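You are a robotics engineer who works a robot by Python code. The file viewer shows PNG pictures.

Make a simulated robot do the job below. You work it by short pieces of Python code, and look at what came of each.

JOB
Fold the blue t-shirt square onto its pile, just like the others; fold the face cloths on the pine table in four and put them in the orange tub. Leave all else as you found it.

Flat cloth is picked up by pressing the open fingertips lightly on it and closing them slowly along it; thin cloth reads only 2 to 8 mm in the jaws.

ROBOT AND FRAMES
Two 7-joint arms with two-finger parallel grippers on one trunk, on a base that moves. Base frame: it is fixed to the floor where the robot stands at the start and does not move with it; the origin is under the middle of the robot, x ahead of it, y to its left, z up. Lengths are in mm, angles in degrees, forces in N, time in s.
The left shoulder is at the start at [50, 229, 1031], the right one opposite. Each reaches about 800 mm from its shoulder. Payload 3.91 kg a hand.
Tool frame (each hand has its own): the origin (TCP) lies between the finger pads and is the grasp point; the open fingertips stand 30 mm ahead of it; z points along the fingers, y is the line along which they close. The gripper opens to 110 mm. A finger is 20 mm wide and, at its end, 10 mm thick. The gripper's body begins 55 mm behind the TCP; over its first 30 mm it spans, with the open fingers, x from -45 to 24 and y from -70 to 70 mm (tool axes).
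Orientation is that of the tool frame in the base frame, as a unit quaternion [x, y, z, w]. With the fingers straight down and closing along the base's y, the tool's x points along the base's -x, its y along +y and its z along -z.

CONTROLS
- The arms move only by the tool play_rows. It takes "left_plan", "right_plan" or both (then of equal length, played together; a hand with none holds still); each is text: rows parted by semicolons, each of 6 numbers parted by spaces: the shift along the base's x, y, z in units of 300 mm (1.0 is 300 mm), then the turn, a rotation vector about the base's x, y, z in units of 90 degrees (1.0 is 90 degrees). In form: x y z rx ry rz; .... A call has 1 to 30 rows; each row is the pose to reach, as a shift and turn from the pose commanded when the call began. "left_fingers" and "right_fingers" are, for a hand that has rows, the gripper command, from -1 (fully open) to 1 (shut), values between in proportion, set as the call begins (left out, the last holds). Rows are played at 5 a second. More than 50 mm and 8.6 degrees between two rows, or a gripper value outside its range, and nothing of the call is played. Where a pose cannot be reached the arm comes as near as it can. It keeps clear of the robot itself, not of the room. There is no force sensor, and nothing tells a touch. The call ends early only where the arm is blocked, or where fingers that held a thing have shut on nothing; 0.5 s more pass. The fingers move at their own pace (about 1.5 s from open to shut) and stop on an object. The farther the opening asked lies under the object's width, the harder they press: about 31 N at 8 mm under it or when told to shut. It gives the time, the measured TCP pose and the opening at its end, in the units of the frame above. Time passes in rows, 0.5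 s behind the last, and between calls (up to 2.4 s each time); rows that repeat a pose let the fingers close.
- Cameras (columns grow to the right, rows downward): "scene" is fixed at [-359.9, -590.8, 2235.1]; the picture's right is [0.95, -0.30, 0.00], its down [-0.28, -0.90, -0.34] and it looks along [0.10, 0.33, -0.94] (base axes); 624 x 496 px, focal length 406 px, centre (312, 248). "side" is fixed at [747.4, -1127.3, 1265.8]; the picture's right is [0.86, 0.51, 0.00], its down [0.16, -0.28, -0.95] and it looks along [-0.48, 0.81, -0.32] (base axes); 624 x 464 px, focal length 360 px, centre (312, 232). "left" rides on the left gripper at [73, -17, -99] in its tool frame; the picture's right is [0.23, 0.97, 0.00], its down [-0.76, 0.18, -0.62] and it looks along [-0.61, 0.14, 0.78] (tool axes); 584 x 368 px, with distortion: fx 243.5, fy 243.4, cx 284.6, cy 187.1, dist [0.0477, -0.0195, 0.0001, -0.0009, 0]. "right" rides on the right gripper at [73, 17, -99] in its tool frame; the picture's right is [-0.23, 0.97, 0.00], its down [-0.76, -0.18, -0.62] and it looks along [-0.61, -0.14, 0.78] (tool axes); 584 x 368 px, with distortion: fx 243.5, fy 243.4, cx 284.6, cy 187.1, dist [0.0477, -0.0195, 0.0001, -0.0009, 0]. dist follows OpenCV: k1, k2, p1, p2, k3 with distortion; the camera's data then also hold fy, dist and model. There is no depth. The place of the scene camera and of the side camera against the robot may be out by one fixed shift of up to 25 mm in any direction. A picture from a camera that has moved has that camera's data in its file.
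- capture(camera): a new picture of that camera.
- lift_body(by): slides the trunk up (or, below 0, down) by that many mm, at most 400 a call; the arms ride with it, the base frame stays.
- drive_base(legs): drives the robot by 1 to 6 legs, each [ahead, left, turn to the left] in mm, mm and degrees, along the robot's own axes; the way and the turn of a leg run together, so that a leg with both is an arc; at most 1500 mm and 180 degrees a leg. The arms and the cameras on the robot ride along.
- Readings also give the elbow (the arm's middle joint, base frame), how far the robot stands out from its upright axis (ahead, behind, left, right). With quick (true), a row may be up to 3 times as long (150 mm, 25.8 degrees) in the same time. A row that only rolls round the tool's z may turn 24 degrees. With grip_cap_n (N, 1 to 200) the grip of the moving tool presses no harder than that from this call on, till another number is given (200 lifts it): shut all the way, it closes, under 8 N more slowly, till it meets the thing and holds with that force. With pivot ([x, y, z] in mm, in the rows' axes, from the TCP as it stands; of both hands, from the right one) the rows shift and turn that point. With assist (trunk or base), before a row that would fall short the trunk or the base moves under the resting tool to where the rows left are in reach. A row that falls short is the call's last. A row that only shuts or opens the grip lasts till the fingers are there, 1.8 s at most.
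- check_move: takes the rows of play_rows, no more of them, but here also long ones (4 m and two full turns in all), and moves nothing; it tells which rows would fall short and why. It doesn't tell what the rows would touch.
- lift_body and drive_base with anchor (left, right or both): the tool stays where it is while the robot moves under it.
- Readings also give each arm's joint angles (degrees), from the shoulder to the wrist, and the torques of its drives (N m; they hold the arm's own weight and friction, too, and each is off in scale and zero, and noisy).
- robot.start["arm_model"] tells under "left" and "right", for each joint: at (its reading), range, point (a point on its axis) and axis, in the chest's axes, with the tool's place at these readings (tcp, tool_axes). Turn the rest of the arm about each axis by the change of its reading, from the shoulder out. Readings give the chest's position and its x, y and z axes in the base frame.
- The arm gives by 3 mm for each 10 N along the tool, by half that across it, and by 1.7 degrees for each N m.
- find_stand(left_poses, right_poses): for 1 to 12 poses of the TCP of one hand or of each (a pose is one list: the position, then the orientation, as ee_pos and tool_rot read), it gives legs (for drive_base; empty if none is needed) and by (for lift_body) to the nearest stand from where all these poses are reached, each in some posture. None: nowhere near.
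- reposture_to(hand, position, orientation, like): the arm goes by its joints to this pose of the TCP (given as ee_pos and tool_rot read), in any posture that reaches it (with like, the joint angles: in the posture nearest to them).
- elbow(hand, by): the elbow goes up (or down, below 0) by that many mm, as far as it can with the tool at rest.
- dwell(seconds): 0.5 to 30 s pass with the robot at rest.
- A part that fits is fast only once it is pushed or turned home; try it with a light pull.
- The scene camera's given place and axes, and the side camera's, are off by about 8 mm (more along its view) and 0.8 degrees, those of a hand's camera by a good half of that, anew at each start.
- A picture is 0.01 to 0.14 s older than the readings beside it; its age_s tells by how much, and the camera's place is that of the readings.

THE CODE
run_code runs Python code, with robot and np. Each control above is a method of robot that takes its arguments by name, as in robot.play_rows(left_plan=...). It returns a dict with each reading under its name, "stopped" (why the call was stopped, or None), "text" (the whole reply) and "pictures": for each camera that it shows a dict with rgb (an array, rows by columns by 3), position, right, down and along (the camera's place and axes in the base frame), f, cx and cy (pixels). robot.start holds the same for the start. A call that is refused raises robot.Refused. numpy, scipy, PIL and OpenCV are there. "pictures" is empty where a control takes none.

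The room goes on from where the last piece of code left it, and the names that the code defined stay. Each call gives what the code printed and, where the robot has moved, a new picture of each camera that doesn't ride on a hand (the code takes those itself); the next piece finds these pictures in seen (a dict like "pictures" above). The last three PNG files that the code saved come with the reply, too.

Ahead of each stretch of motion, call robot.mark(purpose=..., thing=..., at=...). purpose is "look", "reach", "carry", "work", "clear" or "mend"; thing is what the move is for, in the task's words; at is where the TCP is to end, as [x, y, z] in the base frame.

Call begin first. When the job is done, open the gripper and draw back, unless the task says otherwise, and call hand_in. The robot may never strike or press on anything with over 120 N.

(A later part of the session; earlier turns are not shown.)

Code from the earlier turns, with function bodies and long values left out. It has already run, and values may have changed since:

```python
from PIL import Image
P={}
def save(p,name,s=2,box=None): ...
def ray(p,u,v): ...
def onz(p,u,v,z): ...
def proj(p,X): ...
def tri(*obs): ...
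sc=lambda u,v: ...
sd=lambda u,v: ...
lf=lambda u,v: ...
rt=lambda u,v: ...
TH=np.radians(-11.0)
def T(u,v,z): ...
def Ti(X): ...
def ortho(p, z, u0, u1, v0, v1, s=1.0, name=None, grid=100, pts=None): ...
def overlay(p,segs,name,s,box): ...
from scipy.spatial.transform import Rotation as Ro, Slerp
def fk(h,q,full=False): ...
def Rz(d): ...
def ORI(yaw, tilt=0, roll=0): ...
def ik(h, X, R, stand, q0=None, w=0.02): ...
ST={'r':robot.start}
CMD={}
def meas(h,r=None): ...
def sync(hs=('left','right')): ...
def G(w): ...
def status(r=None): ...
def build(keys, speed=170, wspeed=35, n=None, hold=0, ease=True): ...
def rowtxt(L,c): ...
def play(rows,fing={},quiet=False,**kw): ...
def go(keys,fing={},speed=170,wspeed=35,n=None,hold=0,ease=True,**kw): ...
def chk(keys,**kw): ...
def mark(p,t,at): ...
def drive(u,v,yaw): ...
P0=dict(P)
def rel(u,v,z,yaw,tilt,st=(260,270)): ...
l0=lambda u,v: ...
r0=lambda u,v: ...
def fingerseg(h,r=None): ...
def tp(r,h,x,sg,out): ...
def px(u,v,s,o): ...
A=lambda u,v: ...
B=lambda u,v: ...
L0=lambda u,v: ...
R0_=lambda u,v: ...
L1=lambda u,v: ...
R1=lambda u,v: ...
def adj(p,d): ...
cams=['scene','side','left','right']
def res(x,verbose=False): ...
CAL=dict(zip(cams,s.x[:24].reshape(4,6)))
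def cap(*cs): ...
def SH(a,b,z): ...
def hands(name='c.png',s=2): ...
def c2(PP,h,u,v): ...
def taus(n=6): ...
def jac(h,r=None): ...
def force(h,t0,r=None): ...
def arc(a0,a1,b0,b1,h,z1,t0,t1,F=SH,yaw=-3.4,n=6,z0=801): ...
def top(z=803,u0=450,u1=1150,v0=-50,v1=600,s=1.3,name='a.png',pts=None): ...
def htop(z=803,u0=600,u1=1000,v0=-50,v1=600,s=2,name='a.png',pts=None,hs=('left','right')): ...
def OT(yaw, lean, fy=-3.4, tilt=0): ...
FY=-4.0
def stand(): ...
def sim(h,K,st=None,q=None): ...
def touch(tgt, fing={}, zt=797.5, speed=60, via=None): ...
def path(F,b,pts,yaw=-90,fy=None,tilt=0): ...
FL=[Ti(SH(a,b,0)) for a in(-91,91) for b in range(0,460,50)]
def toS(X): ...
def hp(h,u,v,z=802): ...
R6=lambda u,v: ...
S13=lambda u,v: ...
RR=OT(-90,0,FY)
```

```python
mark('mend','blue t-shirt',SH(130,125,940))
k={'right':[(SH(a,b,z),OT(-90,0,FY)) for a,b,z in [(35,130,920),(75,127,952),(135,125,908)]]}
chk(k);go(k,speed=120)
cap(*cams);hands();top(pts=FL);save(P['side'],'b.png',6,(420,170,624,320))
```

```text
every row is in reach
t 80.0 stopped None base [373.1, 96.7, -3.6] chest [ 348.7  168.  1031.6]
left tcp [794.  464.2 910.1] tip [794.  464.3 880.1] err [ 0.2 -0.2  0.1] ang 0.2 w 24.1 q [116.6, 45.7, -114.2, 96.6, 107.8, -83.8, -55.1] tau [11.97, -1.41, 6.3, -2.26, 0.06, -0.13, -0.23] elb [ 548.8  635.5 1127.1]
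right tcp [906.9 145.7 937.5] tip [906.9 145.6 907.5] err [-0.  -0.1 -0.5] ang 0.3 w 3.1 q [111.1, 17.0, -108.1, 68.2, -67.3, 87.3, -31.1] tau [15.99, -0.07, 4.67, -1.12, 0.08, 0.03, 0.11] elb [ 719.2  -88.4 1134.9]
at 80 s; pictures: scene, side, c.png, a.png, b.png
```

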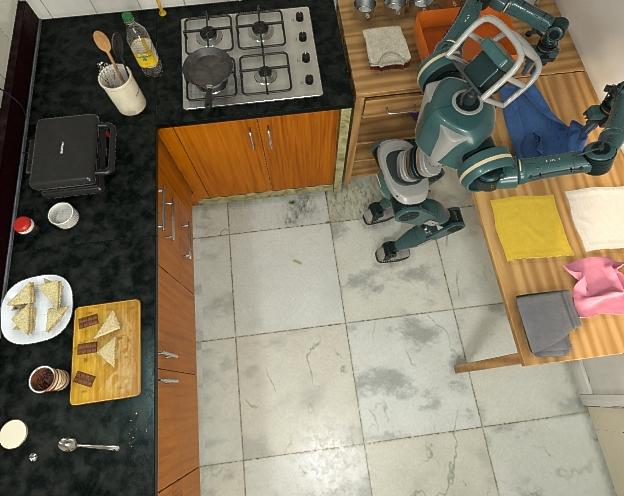

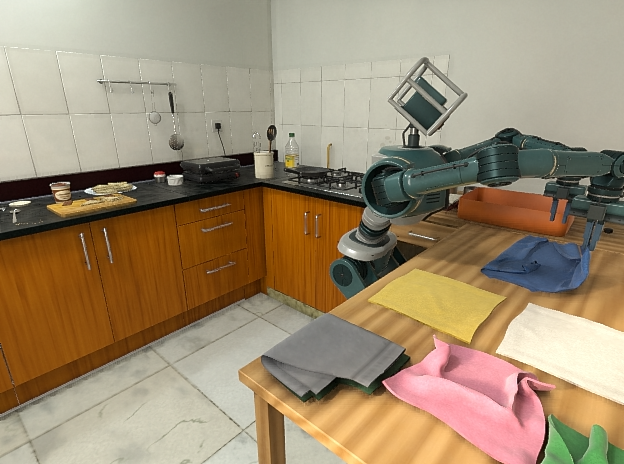

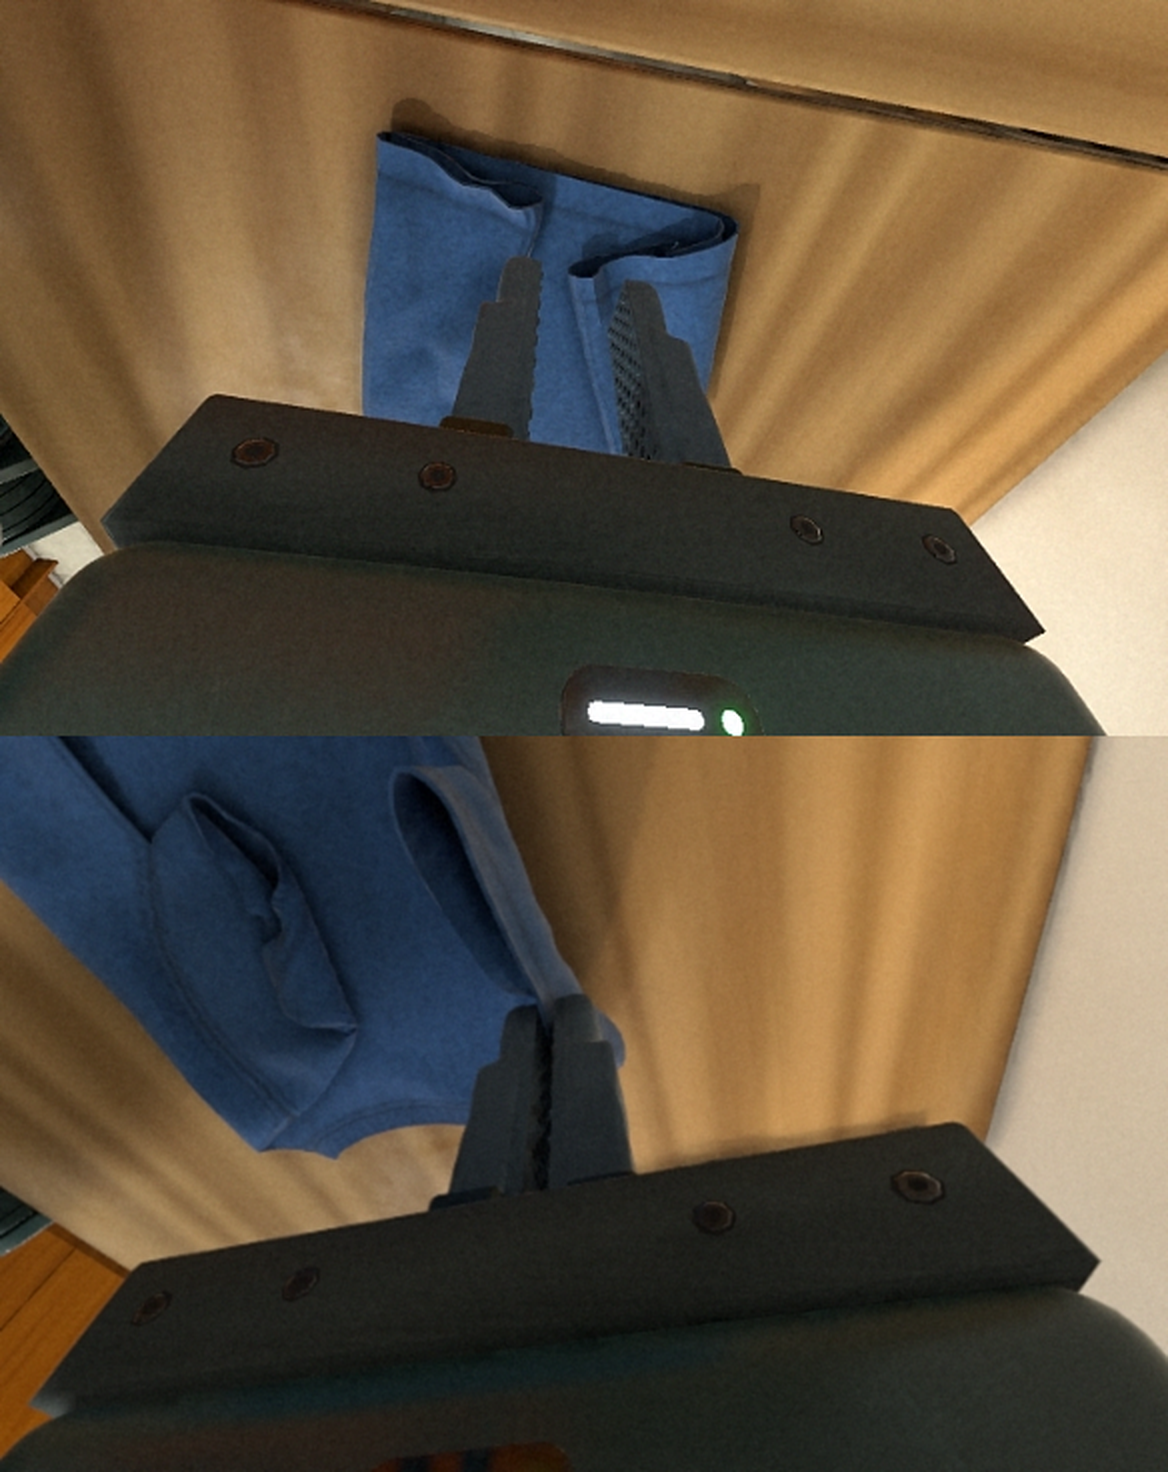

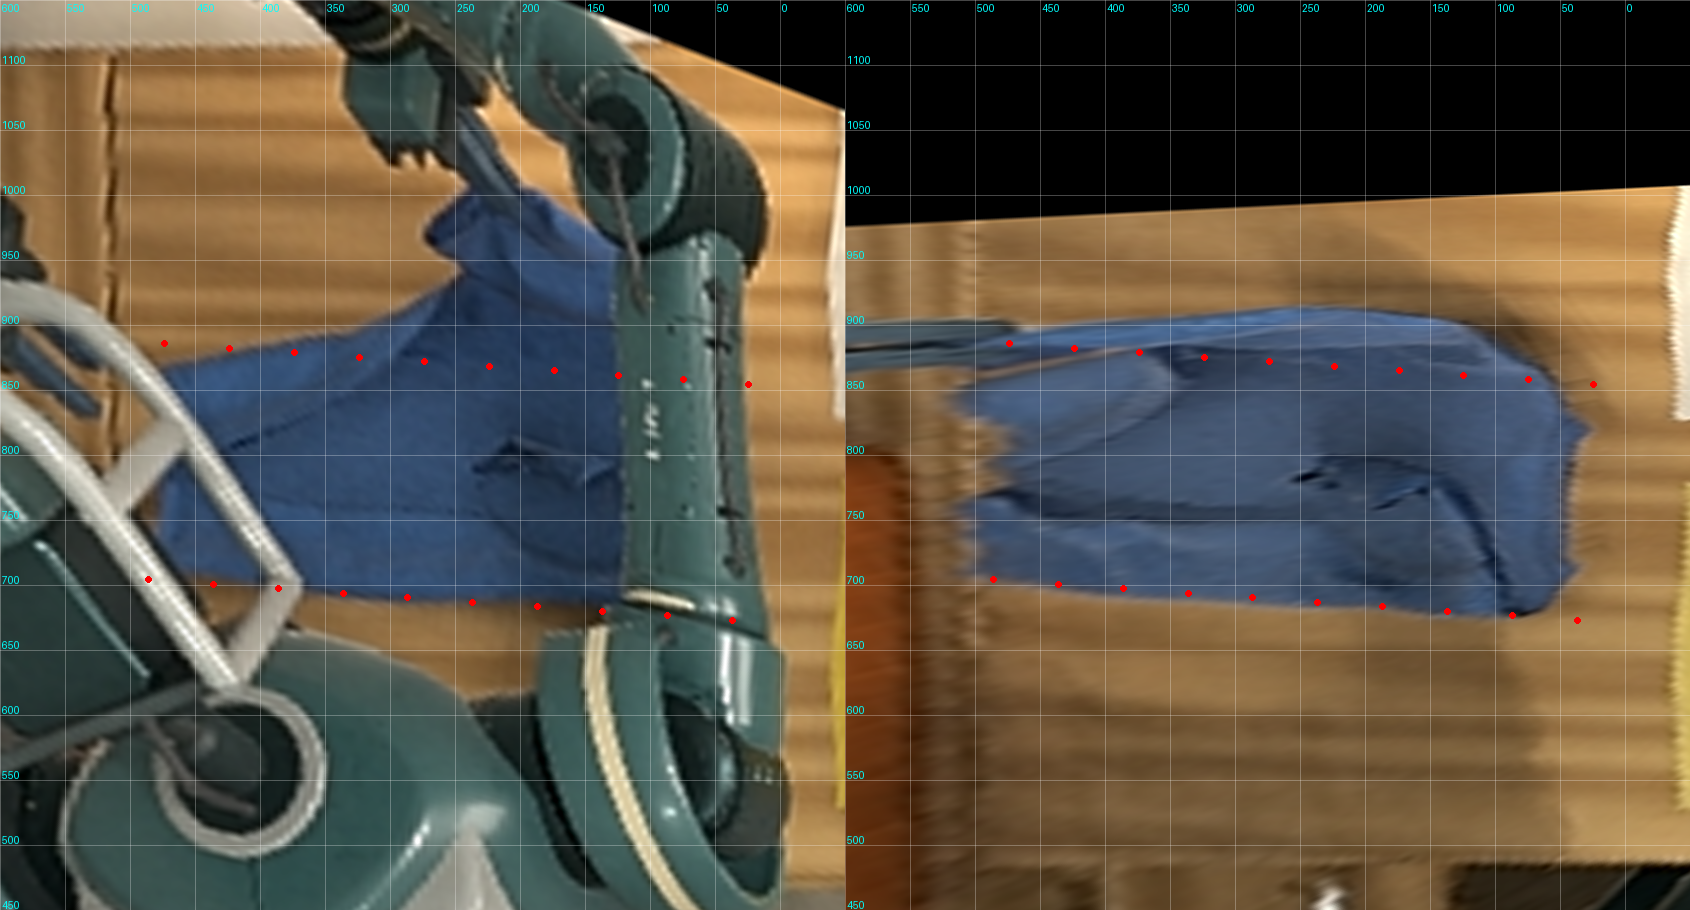

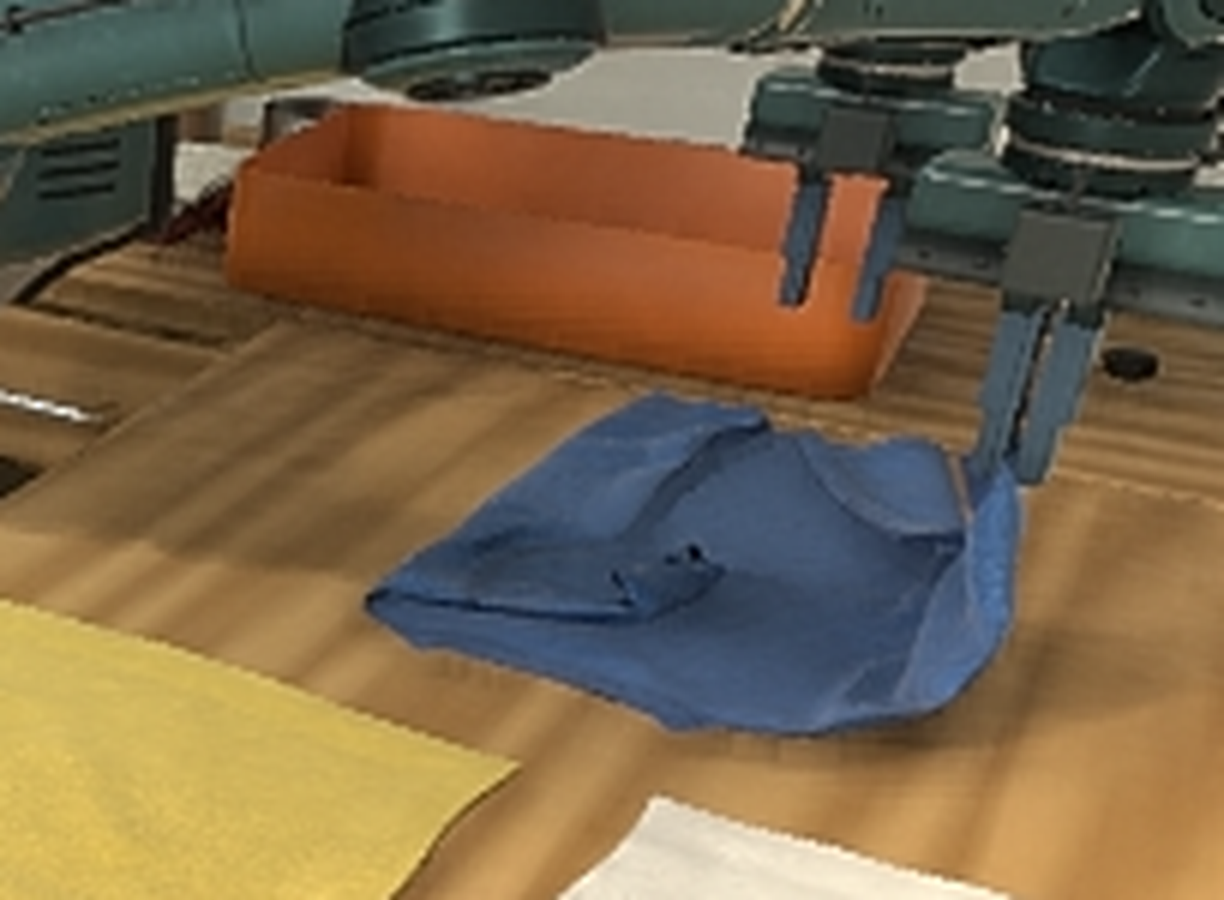

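```python
mark('work','blue t-shirt',SH(-45,124,858))
k={'right':[(SH(a,b,z),OT(-90,l,FY)) for a,b,z,l in [(92,124,924,10),(32,124,880,22),(-32,124,830,32)]]}
go(k,speed=120)
cap(*cams);hands();top(pts=FL);htop(805,650,950,s=2.4,name='b.png',pts=FL)
```

```text
t 82.7 stopped None base [373.1, 96.7, -3.6] chest [ 348.7  168.  1031.2]
left tcp [794.  464.1 910.1] tip [793.9 464.1 880.1] err [ 0.2 -0.3  0.1] ang 0.3 w 24.1 q [116.6, 45.7, -114.2, 96.6, 107.8, -83.9, -55.2] tau [12.07, -1.37, 6.1, -2.24, 0.06, -0.13, -0.2] elb [ 548.8  635.5 1127.1]
right tcp [724.2 157.6 855. ] tip [740.2 156.4 829.6] err [-0.1  0.  -0.4] ang 0.2 w 3.1 q [121.4, 13.7, -119.5, 130.2, -107.0, 73.2, 39.1] tau [10.92, 0.42, 4.02, -0.79, -0.26, 0.5, 0.11] elb [ 698.1  -74.1 1182.1]
at 83 s; pictures: scene, side, c.png, a.png, b.png
```

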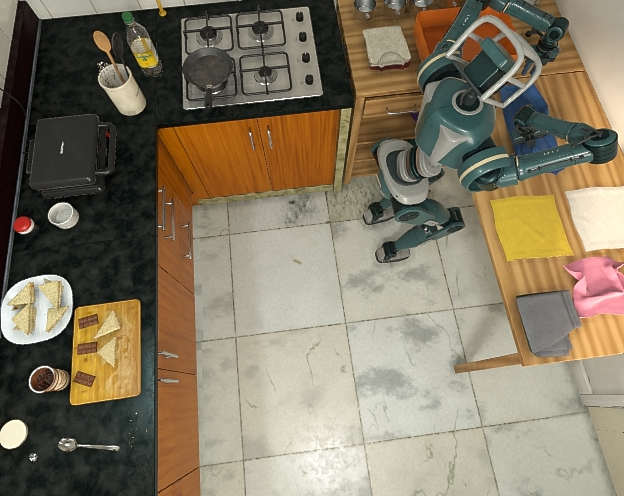

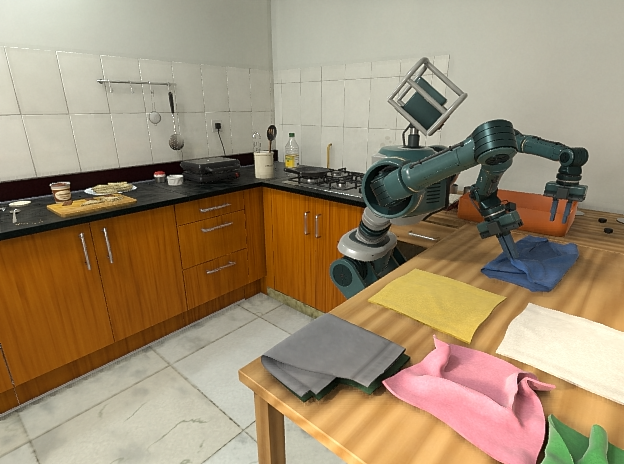

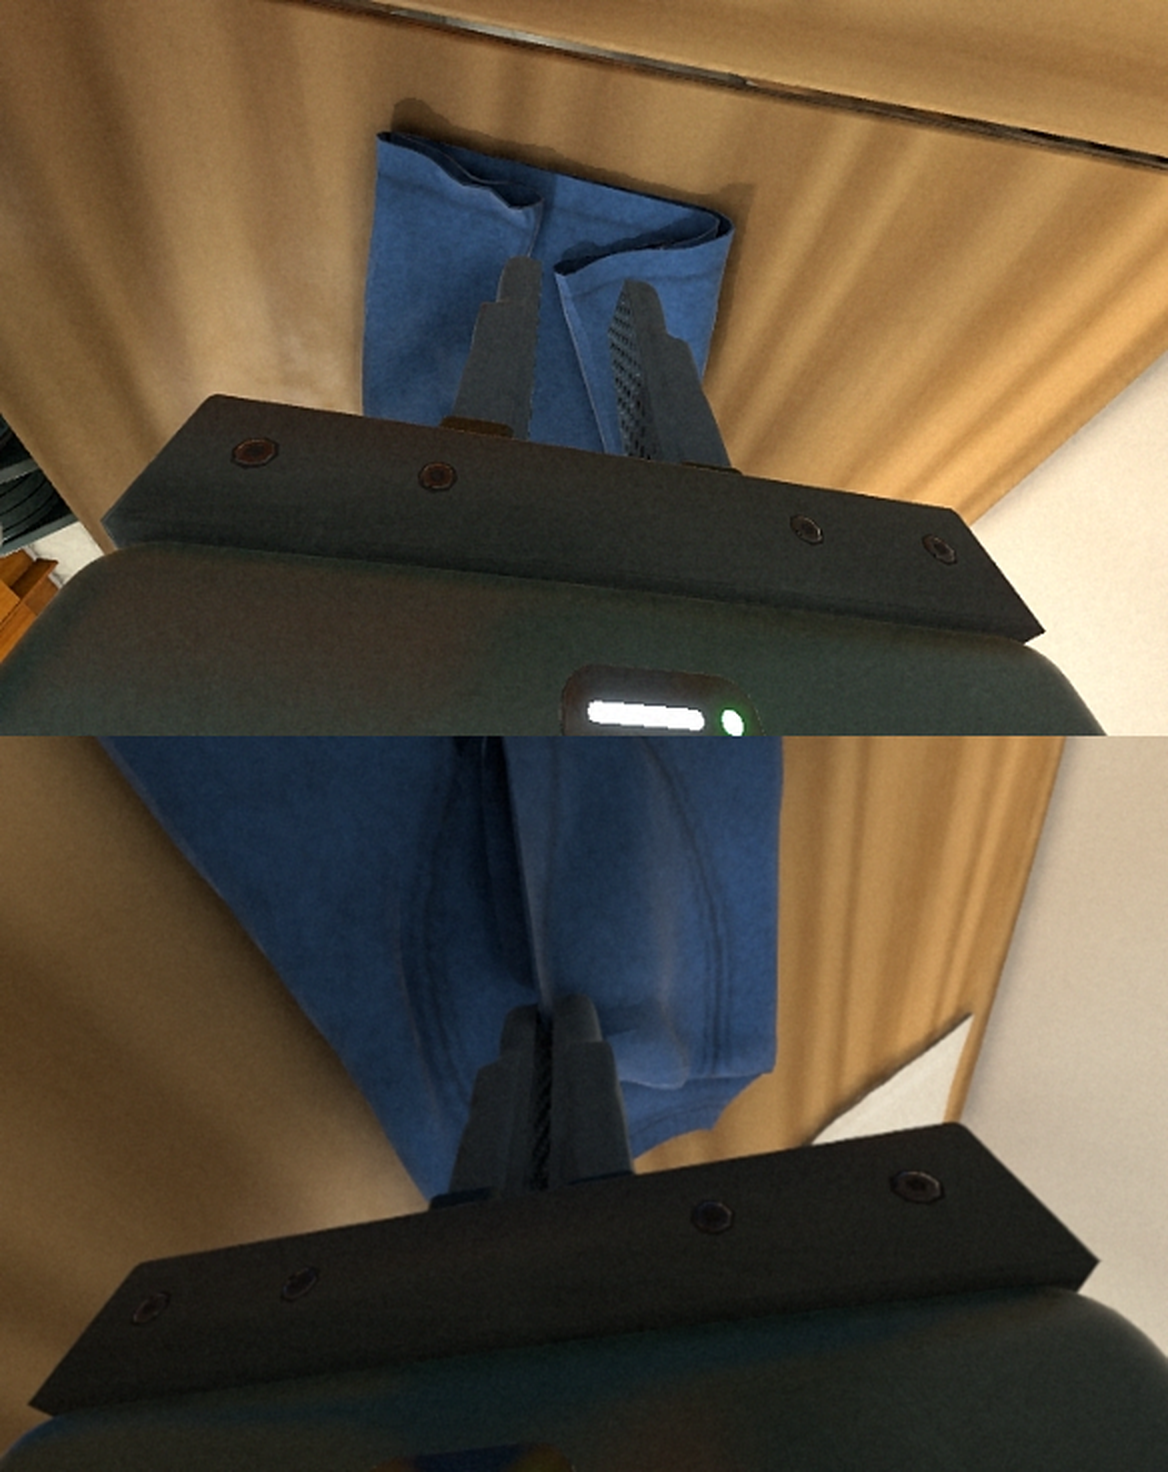

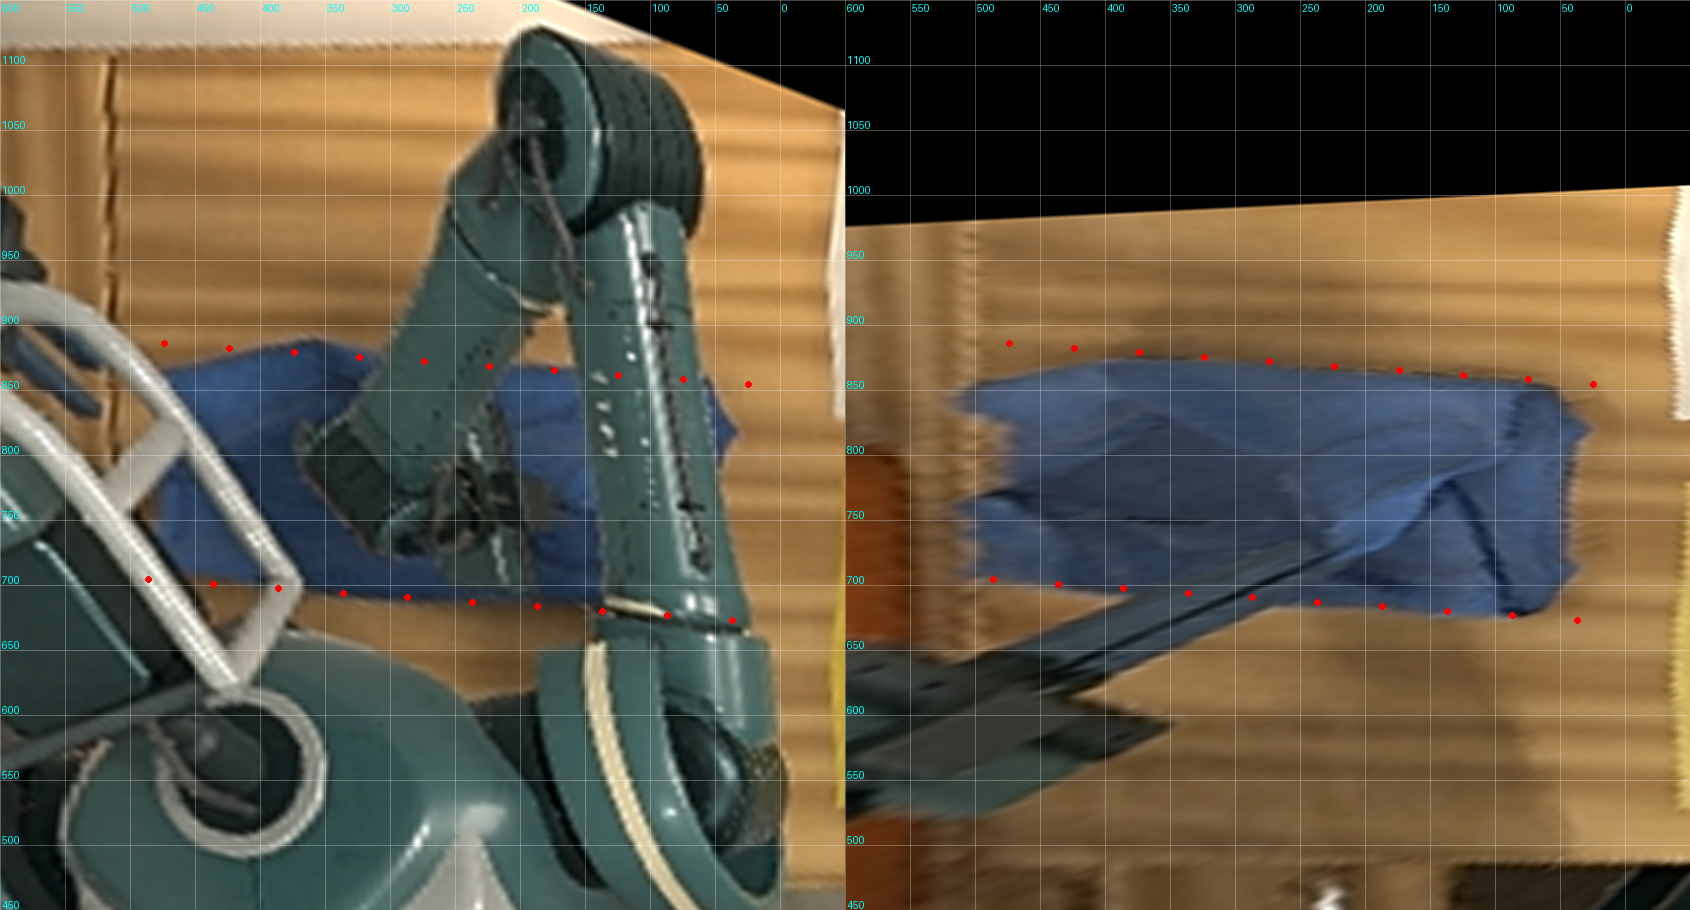

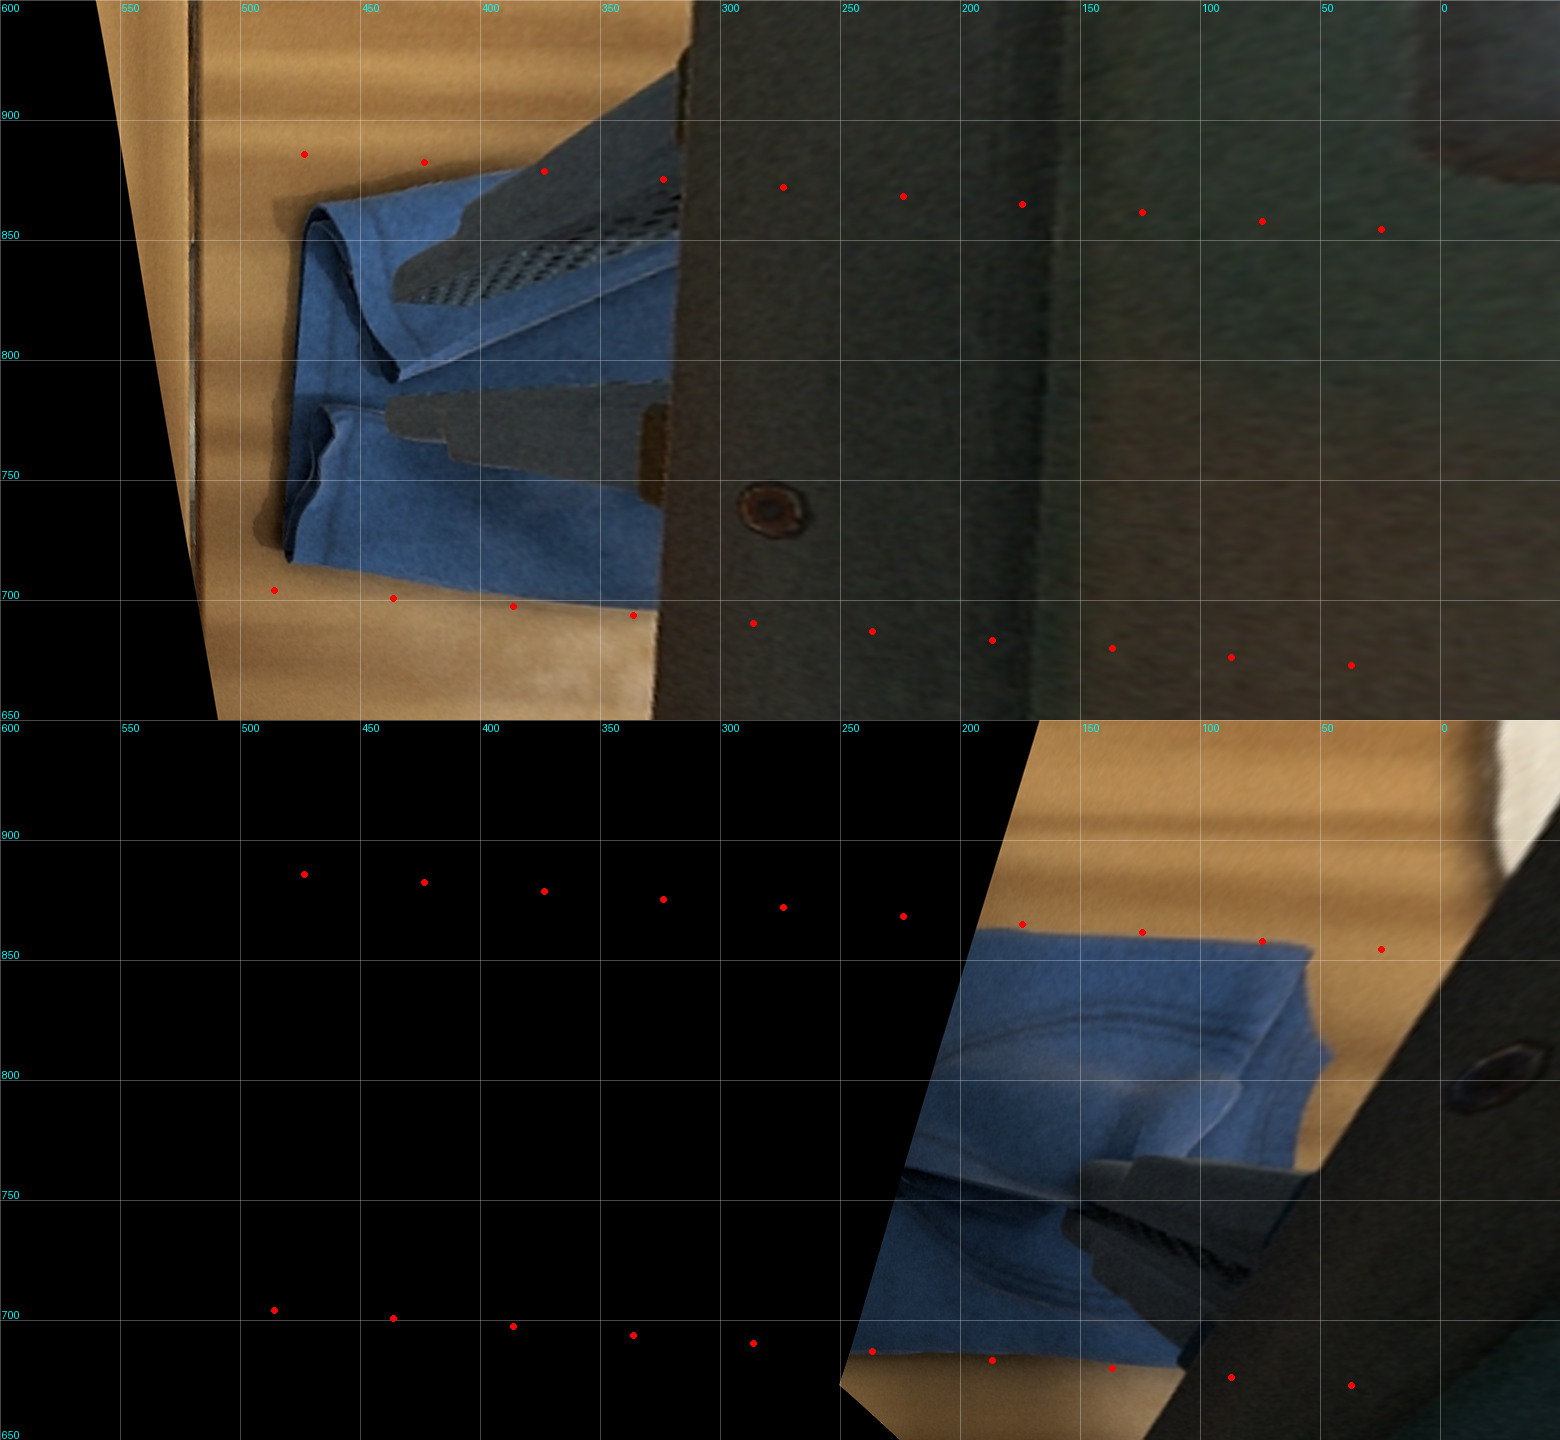

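```python
go({'right':path(SH,124,[(-43,822,32)])},speed=60,quiet=True)
mark('clear','blue t-shirt',SH(-62,140,915))
rows=build({'right':[(SH(a,b,z),OT(-90,l,FY)) for a,b,z,l in [(-48,124,826,31),(-62,126,850,26),(-62,140,885,15)]]},speed=120)
rows['right']=[CMD['right']]+rows['right']
play(rows,{'right':33})
cap(*cams);save(P['side'],'b.png',6,(420,170,624,320));hands()
def E(u,v,z,tilt,lean,yaw=0):
    # closing along the shirt's length; lean>0: fingers point to +b
    ax=Rz(np.degrees(TH)+FY)@np.array([1.,0,0])
    return (T(u,v,z),Ro.from_rotvec(ax*np.radians(lean)).as_matrix()@ORI(FY+yaw,tilt))
print(Ti(E(0,0,0,0,30)[1][:,2]*100))
for st in [stand(),(335,30,-15,1031)]:
    print(st)
    q=np.array(ST['r']['left_joint angles']);q[6]+=90
    sim('left',[E(845,451,800,-3,0),E(835,255,1000,-3,15),E(822,75,830,-3,40)],st,q)
    q=np.array(ST['r']['right_joint angles']);q[6]-=90
    sim('right',[E(738,462,800,28,0),E(725,262,1000,28,15),E(712,82,830,28,40)],st,q)
```

```text
t 85.7 stopped None base [373.1, 96.7, -3.6] chest [ 348.7  168.1 1029.9]
left tcp [794.1 464.4 909.8] tip [794.  464.3 879.8] err [ 0.2 -0.1 -0.2] ang 0.3 w 24.1 q [116.7, 45.7, -114.1, 96.5, 107.9, -84.0, -55.2] tau [12.76, -1.75, 6.48, -2.43, 0.14, -0.21, -0.23] elb [ 548.8  635.4 1125.8]
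right tcp [704.2 175.5 914.2] tip [711.8 175.  885.2] err [0.5 0.5 0.2] ang 0.3 w 33.0 q [124.1, 19.5, -107.8, 121.8, -79.0, 74.1, 18.6] tau [11.22, 0.47, 3.96, -1.97, -0.18, 0.12, 0.05] elb [ 686.7 -105.  1191.9]
[  3.5  49.9 -86.6]
(np.float64(348.7), np.float64(168.1), 7.4, np.float64(1029.9))
left [845. 451. 800.] [ 105.   35. -116.   81.  107.  -78.   29.] 0.0 0.0 [ 603.2  596.6 1089.2]
left [ 835.  255. 1000.] [ 122.   -1. -108.   60.  118. -104.   44.] 0.0 0.0 [ 634.2  413.3 1190.8]
left [822.  75. 830.] [  89.  -21.  -90.   58.   74. -112.   64.] 61.8 15.7 [ 665.3  309.3 1024.4]
right [738. 462. 800.] [  83.  -21.  -90.   74. -125.   90.  -76.] 31.8 8.6 [688.7 112.2 994.1]
right [ 725.  262. 1000.] [  97.    7.  -64.  114. -106.  111.  -66.] 0.0 0.0 [ 734.7  -33.8 1073.9]
right [712.  82. 830.] [ 101.   72. -115.  142. -123.   38.  -78.] 35.4 8.1 [ 574.8 -325.9 1042.6]
(335, 30, -15, 1031)
left [845. 451. 800.] [ 115.   85. -119.   88.   93.  -89.   14.] 0.0 0.0 [ 565.7  523.3 1041.3]
left [ 835.  255. 1000.] [ 131.   53. -113.   95.  107. -112.   48.] 0.0 0.0 [ 655.3  426.2 1157.2]
left [822.  75. 830.] [ 106.   11. -119.   81.  102. -107.   74.] 0.0 0.0 [ 742.1  202.4 1105. ]
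right [738. 462. 800.] [  64.  -21.  -90.   84. -145.   56.  -90.] 190.4 41.3 [ 602.4 -144.4  906.7]
right [ 725.  262. 1000.] [129. -21. -90.  81. -82.  61. -80.] 33.4 8.0 [ 568.8 -135.4 1209.4]
right [712.  82. 830.] [  91.   13. -102.  123. -139.   53.  -52.] 0.0 0.0 [ 607.6 -330.8 1033.8]
at 86 s; pictures: scene, side, b.png, c.png
```

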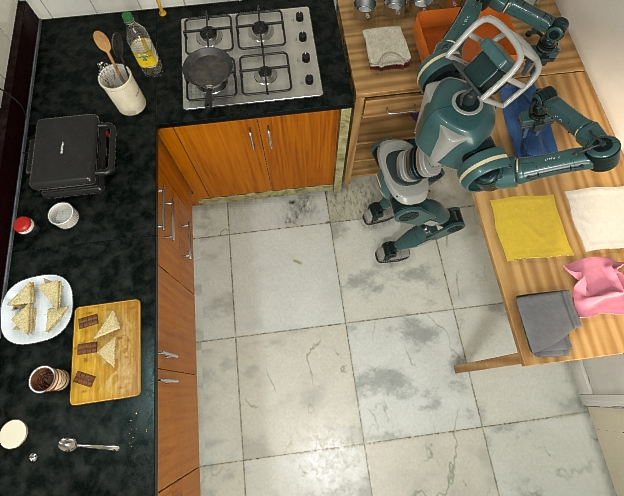

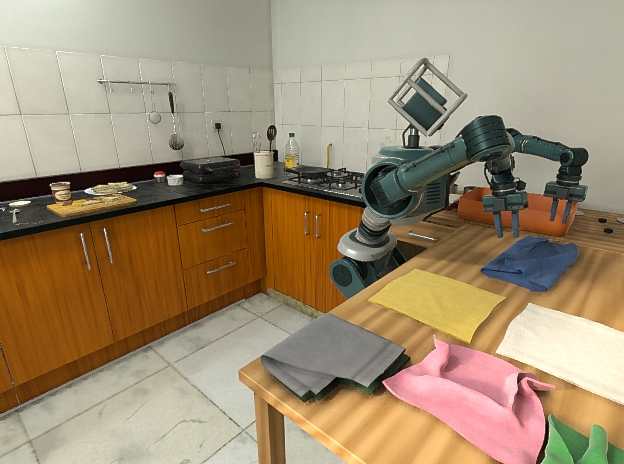

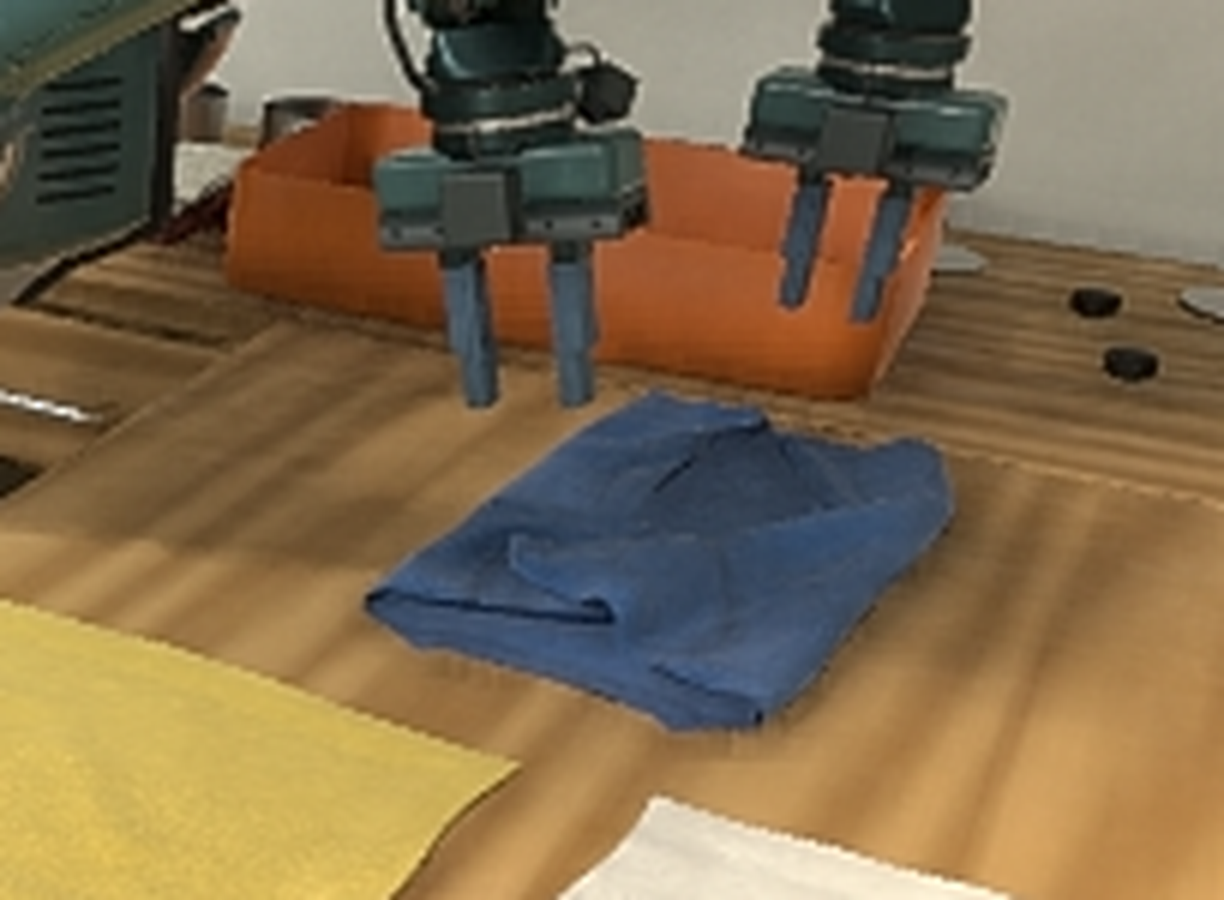

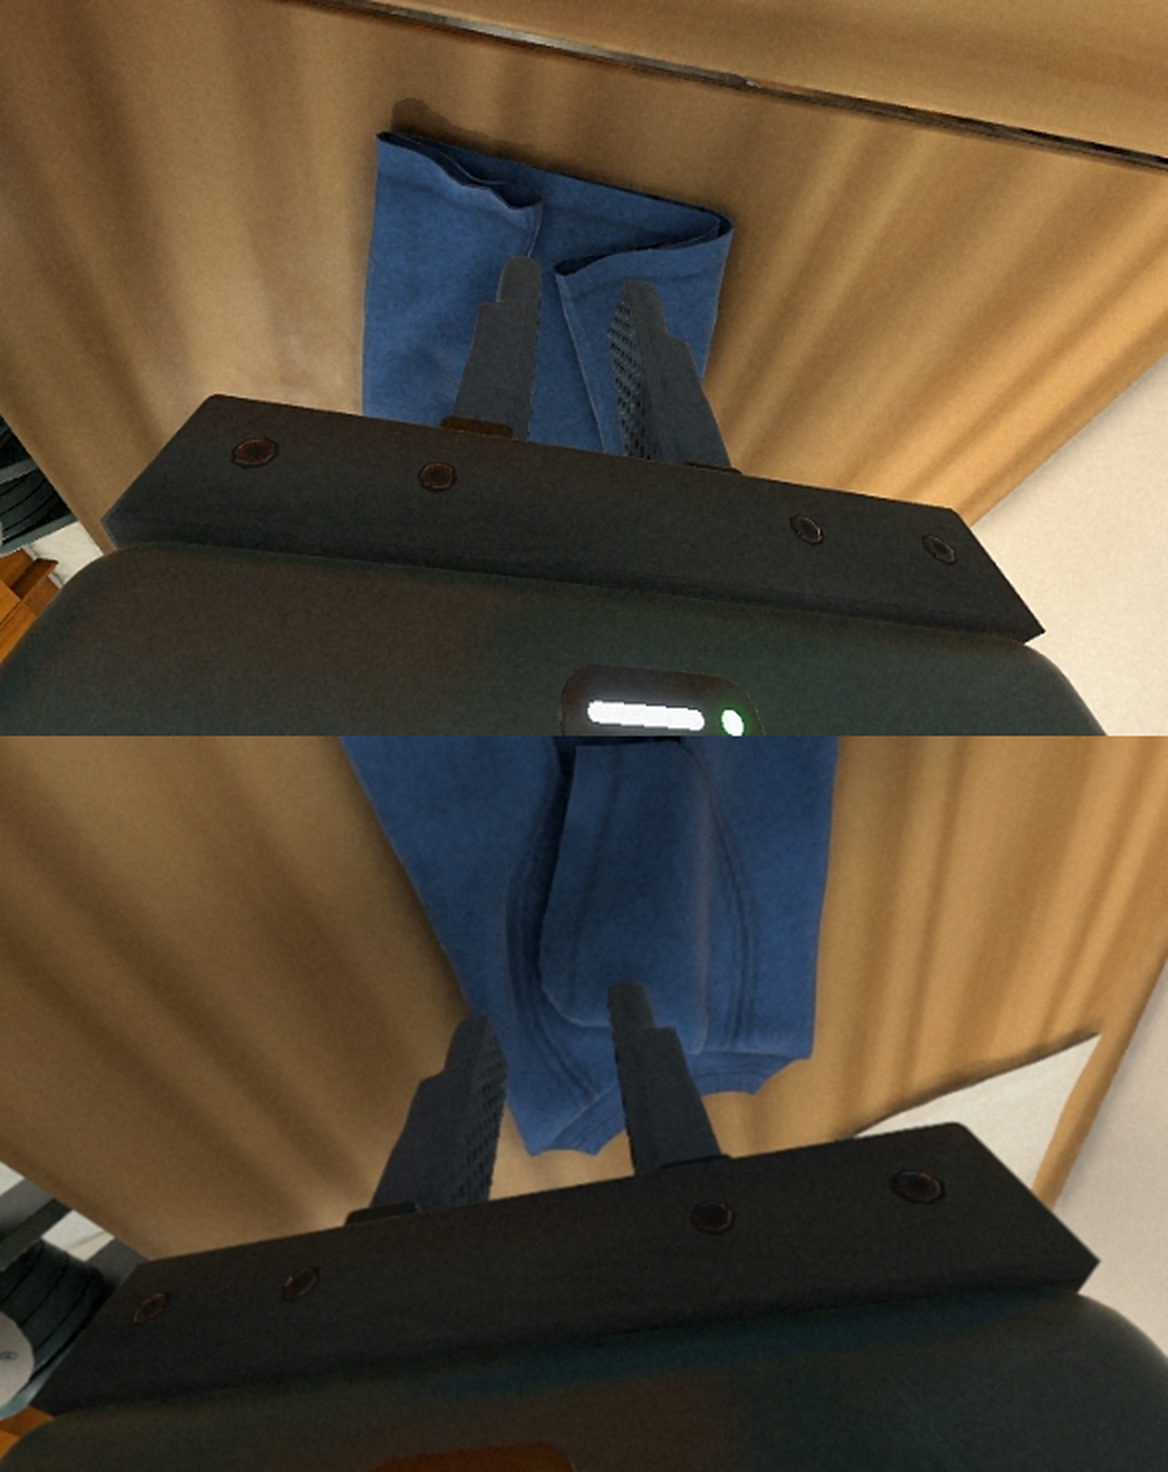

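```python
sc0=adj(P0['scene'],CAL['scene']);sd0=adj(P0['side'],CAL['side'])
X,e=tri((sc0,)+px(310,978,5,(270,70)),(sd0,)+px(183,855,4,(200,50)));print('hip disc',X,e)
def ony(p,u,v,y):
    o,d=ray(p,u,v);return (o+d*(y-o[1])/d[1]).round()
print('knee disc',ony(sc0,*px(612,988,5,(270,70)),X[1]),'knee front',ony(sc0,*px(660,965,5,(270,70)),X[1]))
print('counter corner',Ti(onz(sc0,353,106,900)),Ti(onz(sc0,353,106,860)),'plinth',Ti(onz(sc0,335,192,0)),'door bottom',Ti(onz(sc0,335,184,100)))
print('table leg',Ti(onz(sc0,*px(725,568,5,(270,70)),0)),Ti(onz(sc0,*px(460,1490,4,(340,0)),0)))
for n,a,b in [('tub FR rim',(728,210),(1228,190)),('tub BR rim',(655,15),(1252,138))]:
    X,e=tri((sc0,)+px(*a,4,(340,0)),(sd0,)+px(*b,3.5,(220,160)));print(n,Ti(X),e)
print('tub BL',Ti(onz(sc0,*px(312,48,4,(340,0)),890)),'FL(side)',Ti(onz(sd0,*px(836,135,3.5,(220,160)),890)))
qL=np.array([105,35,-116,81,107,-78,29.]);qR=np.array([100,0,-100,90,-110,80,-70.])
for st in [(348,168,7.4),(335,200,15),(320,200,22),(300,200,30),(300,230,15),(260,230,10),(260,200,20)]:
    st=st+(1031,)
    a=ik('left',*(lambda p,R:(p-30*R[:,2],R))(*E(845,451,800,-3,0)),st,qL);b=ik('right',*(lambda p,R:(p-30*R[:,2],R))(*E(738,462,800,20,0)),st,qR)
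    c=ik('right',*(lambda p,R:(p-30*R[:,2],R))(*E(845,451,800,0,0)),st,qR);d=ik('left',*(lambda p,R:(p-30*R[:,2],R))(*E(738,462,800,22,0)),st,qL)
    print(st,'Lfar',a[1],a[3],b[1],b[0][1],b[3],'| Rfar',c[1],d[1])
```

```text
hip disc [-133.7 -169.1  678.4] [2.7, 2.7]
knee disc [ 198. -169.  302.] knee front [ 242. -169.  335.]
counter corner [ 53.1 375.  900. ] [ 61.9 406.2 860. ] plinth [ 45.6 465.3   0. ] door bottom [ 40.1 466.5 100. ]
table leg [538.2 466.8   0. ] [ 518.3 -648.     0. ]
tub FR rim [806.9 578.  883.9] [4.7, 4.7]
tub BR rim [796.5 844.  890. ] [0.3, 0.3]
tub BL [411.7 841.5 890. ] FL(side) [424.2 533.8 890. ]
(348, 168, 7.4, 1031) Lfar 0.0 [ 603.1  595.6 1090.8] 29.1 -21.0 [ 689.3  112.3 1007.7] | Rfar 38.2 0.0
(335, 200, 15, 1031) Lfar 0.0 [ 593.   581.2 1081.3] 0.0 -17.0 [ 695.5  171.3 1048.4] | Rfar 3.8 0.0
(320, 200, 22, 1031) Lfar 0.0 [ 571.4  535.4 1063. ] 0.0 -7.0 [ 712.6  174.3 1052.7] | Rfar 0.0 0.0
(300, 200, 30, 1031) Lfar 9.4 [ 538.   452.1 1025.9] 0.0 4.0 [ 727.7  178.1 1057.6] | Rfar 0.0 0.0
(300, 230, 15, 1031) Lfar 0.0 [ 581.5  562.  1067.6] 0.0 -10.0 [ 679.6  170.3 1051.1] | Rfar 2.0 0.0
(260, 230, 10, 1031) Lfar 0.0 [ 570.6  535.8 1056.8] 0.0 -17.0 [ 615.5  172.4 1041.3] | Rfar 28.9 0.0
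(260, 200, 20, 1031) Lfar 8.9 [ 539.1  441.4 1025.6] 0.0 -9.0 [ 646.6  169.4 1044.4] | Rfar 16.6 0.0
at 86 s; pictures: none, as the robot has not moved
```

```python
def pre(K,st):
    # poses wanted at stand st -> the same poses relative to the body at the present stand
    c=stand();M=Rz(c[2]-st[2])
    return [(T(c[0],c[1],0)+M@(p-T(st[0],st[1],0)),M@R) for p,R in K]
st1=(330,185,21,1031)
kl=[E(742,455,850,14,0)];kr=[E(845,448,850,0,0,-179)]
ql=np.array(ST['r']['left_joint angles']);ql[6]+=90;qr=np.array(ST['r']['right_joint angles']);qr[6]+=60
sim('left',kl+[E(742,457,800,14,-3),E(728,262,985,14,15)],st1,ql);sim('right',kr+[E(845,451,800,0,-3,-179),E(832,255,985,0,15,-179)],st1,qr)
st2=(330,-10,22,1031)
sim('left',[E(728,262,985,14,15),E(716,100,830,14,35)],st2,ql);sim('right',[E(832,255,985,0,15,-179),E(820,92,830,0,35,-179)],st2,qr)
a=pre(kl,st1);b=pre(kr,st1)
k={'left':[(T(770,420,885),OT(-55,0,FY)),a[0]],'right':[(T(850,215,885),OT(-135,5,FY)),b[0]]}
chk(k)
```

```text
left [742. 455. 850.] [ 112.   35. -111.  106.   95.  -67.   45.] 0.0 0.0 [ 470.  656. 1123.]
left [742. 457. 800.] [ 106.   36. -113.  106.   91.  -61.   45.] 0.0 0.0 [ 472.7  662.7 1096.3]
left [728. 262. 985.] [129.  -2. -99.  90. 109. -88.  61.] 0.0 0.0 [ 532.8  476.  1221.3]
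right [845. 448. 850.] [  99.  -15. -106.   29.  -70.   89.   67.] 0.0 0.0 [ 694.7  187.5 1069.2]
right [845. 451. 800.] [ 89. -21. -93.  18. -88.  91.  63.] 1.4 0.4 [ 675.7  211.4 1026.7]
right [832. 255. 985.] [102.  36. -76.  91. -78.  96.  83.] 0.0 0.0 [ 757.6  -73.  1088.5]
left [728. 262. 985.] [ 128.   27. -106.  103.  103.  -86.   43.] 0.0 0.0 [ 455.7  420.1 1203.1]
left [716. 100. 830.] [ 117.  -15. -115.   96.   93.  -88.   75.] 0.0 0.0 [ 575.   229.4 1155.6]
right [832. 255. 985.] [113.   0. -99.  51. -63.  83.  75.] 0.0 0.0 [ 721.   -78.5 1148.6]
right [820.  92. 830.] [  99.   48. -106.  109.  -83.   45.   83.] 0.0 0.0 [ 747.2 -323.1 1061.5]
every row is in reach
at 86 s; pictures: scene, side
```

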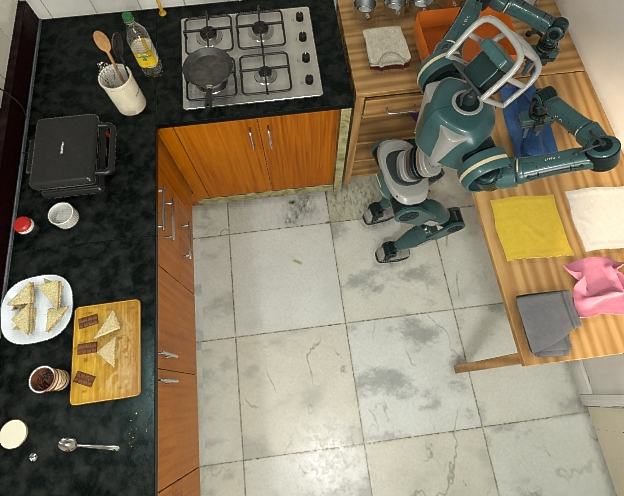

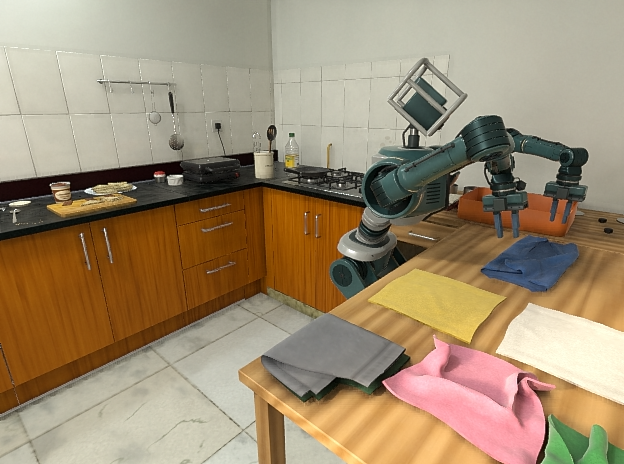

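```python
st1=(332,185,23,1031)
kl=[E(742,452,850,18,0)];kr=[E(845,445,850,0,0,-179)]
def ER(u,v,z,lean): return E(u,v,z,-4,lean,-179)
kr=[ER(845,445,850,0)]
a=pre(kl,st1);b=pre(kr,st1)
k={'left':[(T(775,410,880),OT(-55,0,FY)),a[0]],'right':[(T(850,205,880),OT(-140,5,FY)),b[0]]}
chk(k)
mark('reach','blue t-shirt',T(742,455,830))
go(k,{'left':34,'right':38},wspeed=45,quiet=True)
drive(*st1[:3])
cap(*cams);hands();htop(804,650,950,250,560,s=3,name='a.png')
```

```text
every row is in reach
t 92.4 stopped stopped in leg 1: the robot was blocked (the scanner: something stands in the base's way); the commanded pose is now the measured one base [372.1, 103.3, 0.8] chest [ 345.1  174.1 1030.8]
left tcp [790.7 357.3 878.6] tip [799.6 354.9 850. ] err [0. 0. 0.] ang 0.0 w 34.0 q [118.3, 30.9, -119.1, 108.3, 96.1, -57.7, 46.9] tau [12.31, 0.3, 6.03, -2.5, -0.11, 0.1, -0.21] elb [ 560.9  599.  1153.1]
right tcp [897.3 328.5 879.2] tip [899.3 328.  849.3] err [0. 0. 0.] ang 0.0 w 38.1 q [104.6, -9.1, -115.7, 43.7, -63.4, 81.3, 73.7] tau [16.36, 0.54, 3.01, -2.08, 0.02, 0.06, 0.05] elb [ 715.8   85.1 1098.9]
base [345.6 172.4   0. ]
at 92 s; pictures: scene, side, c.png, a.png
```

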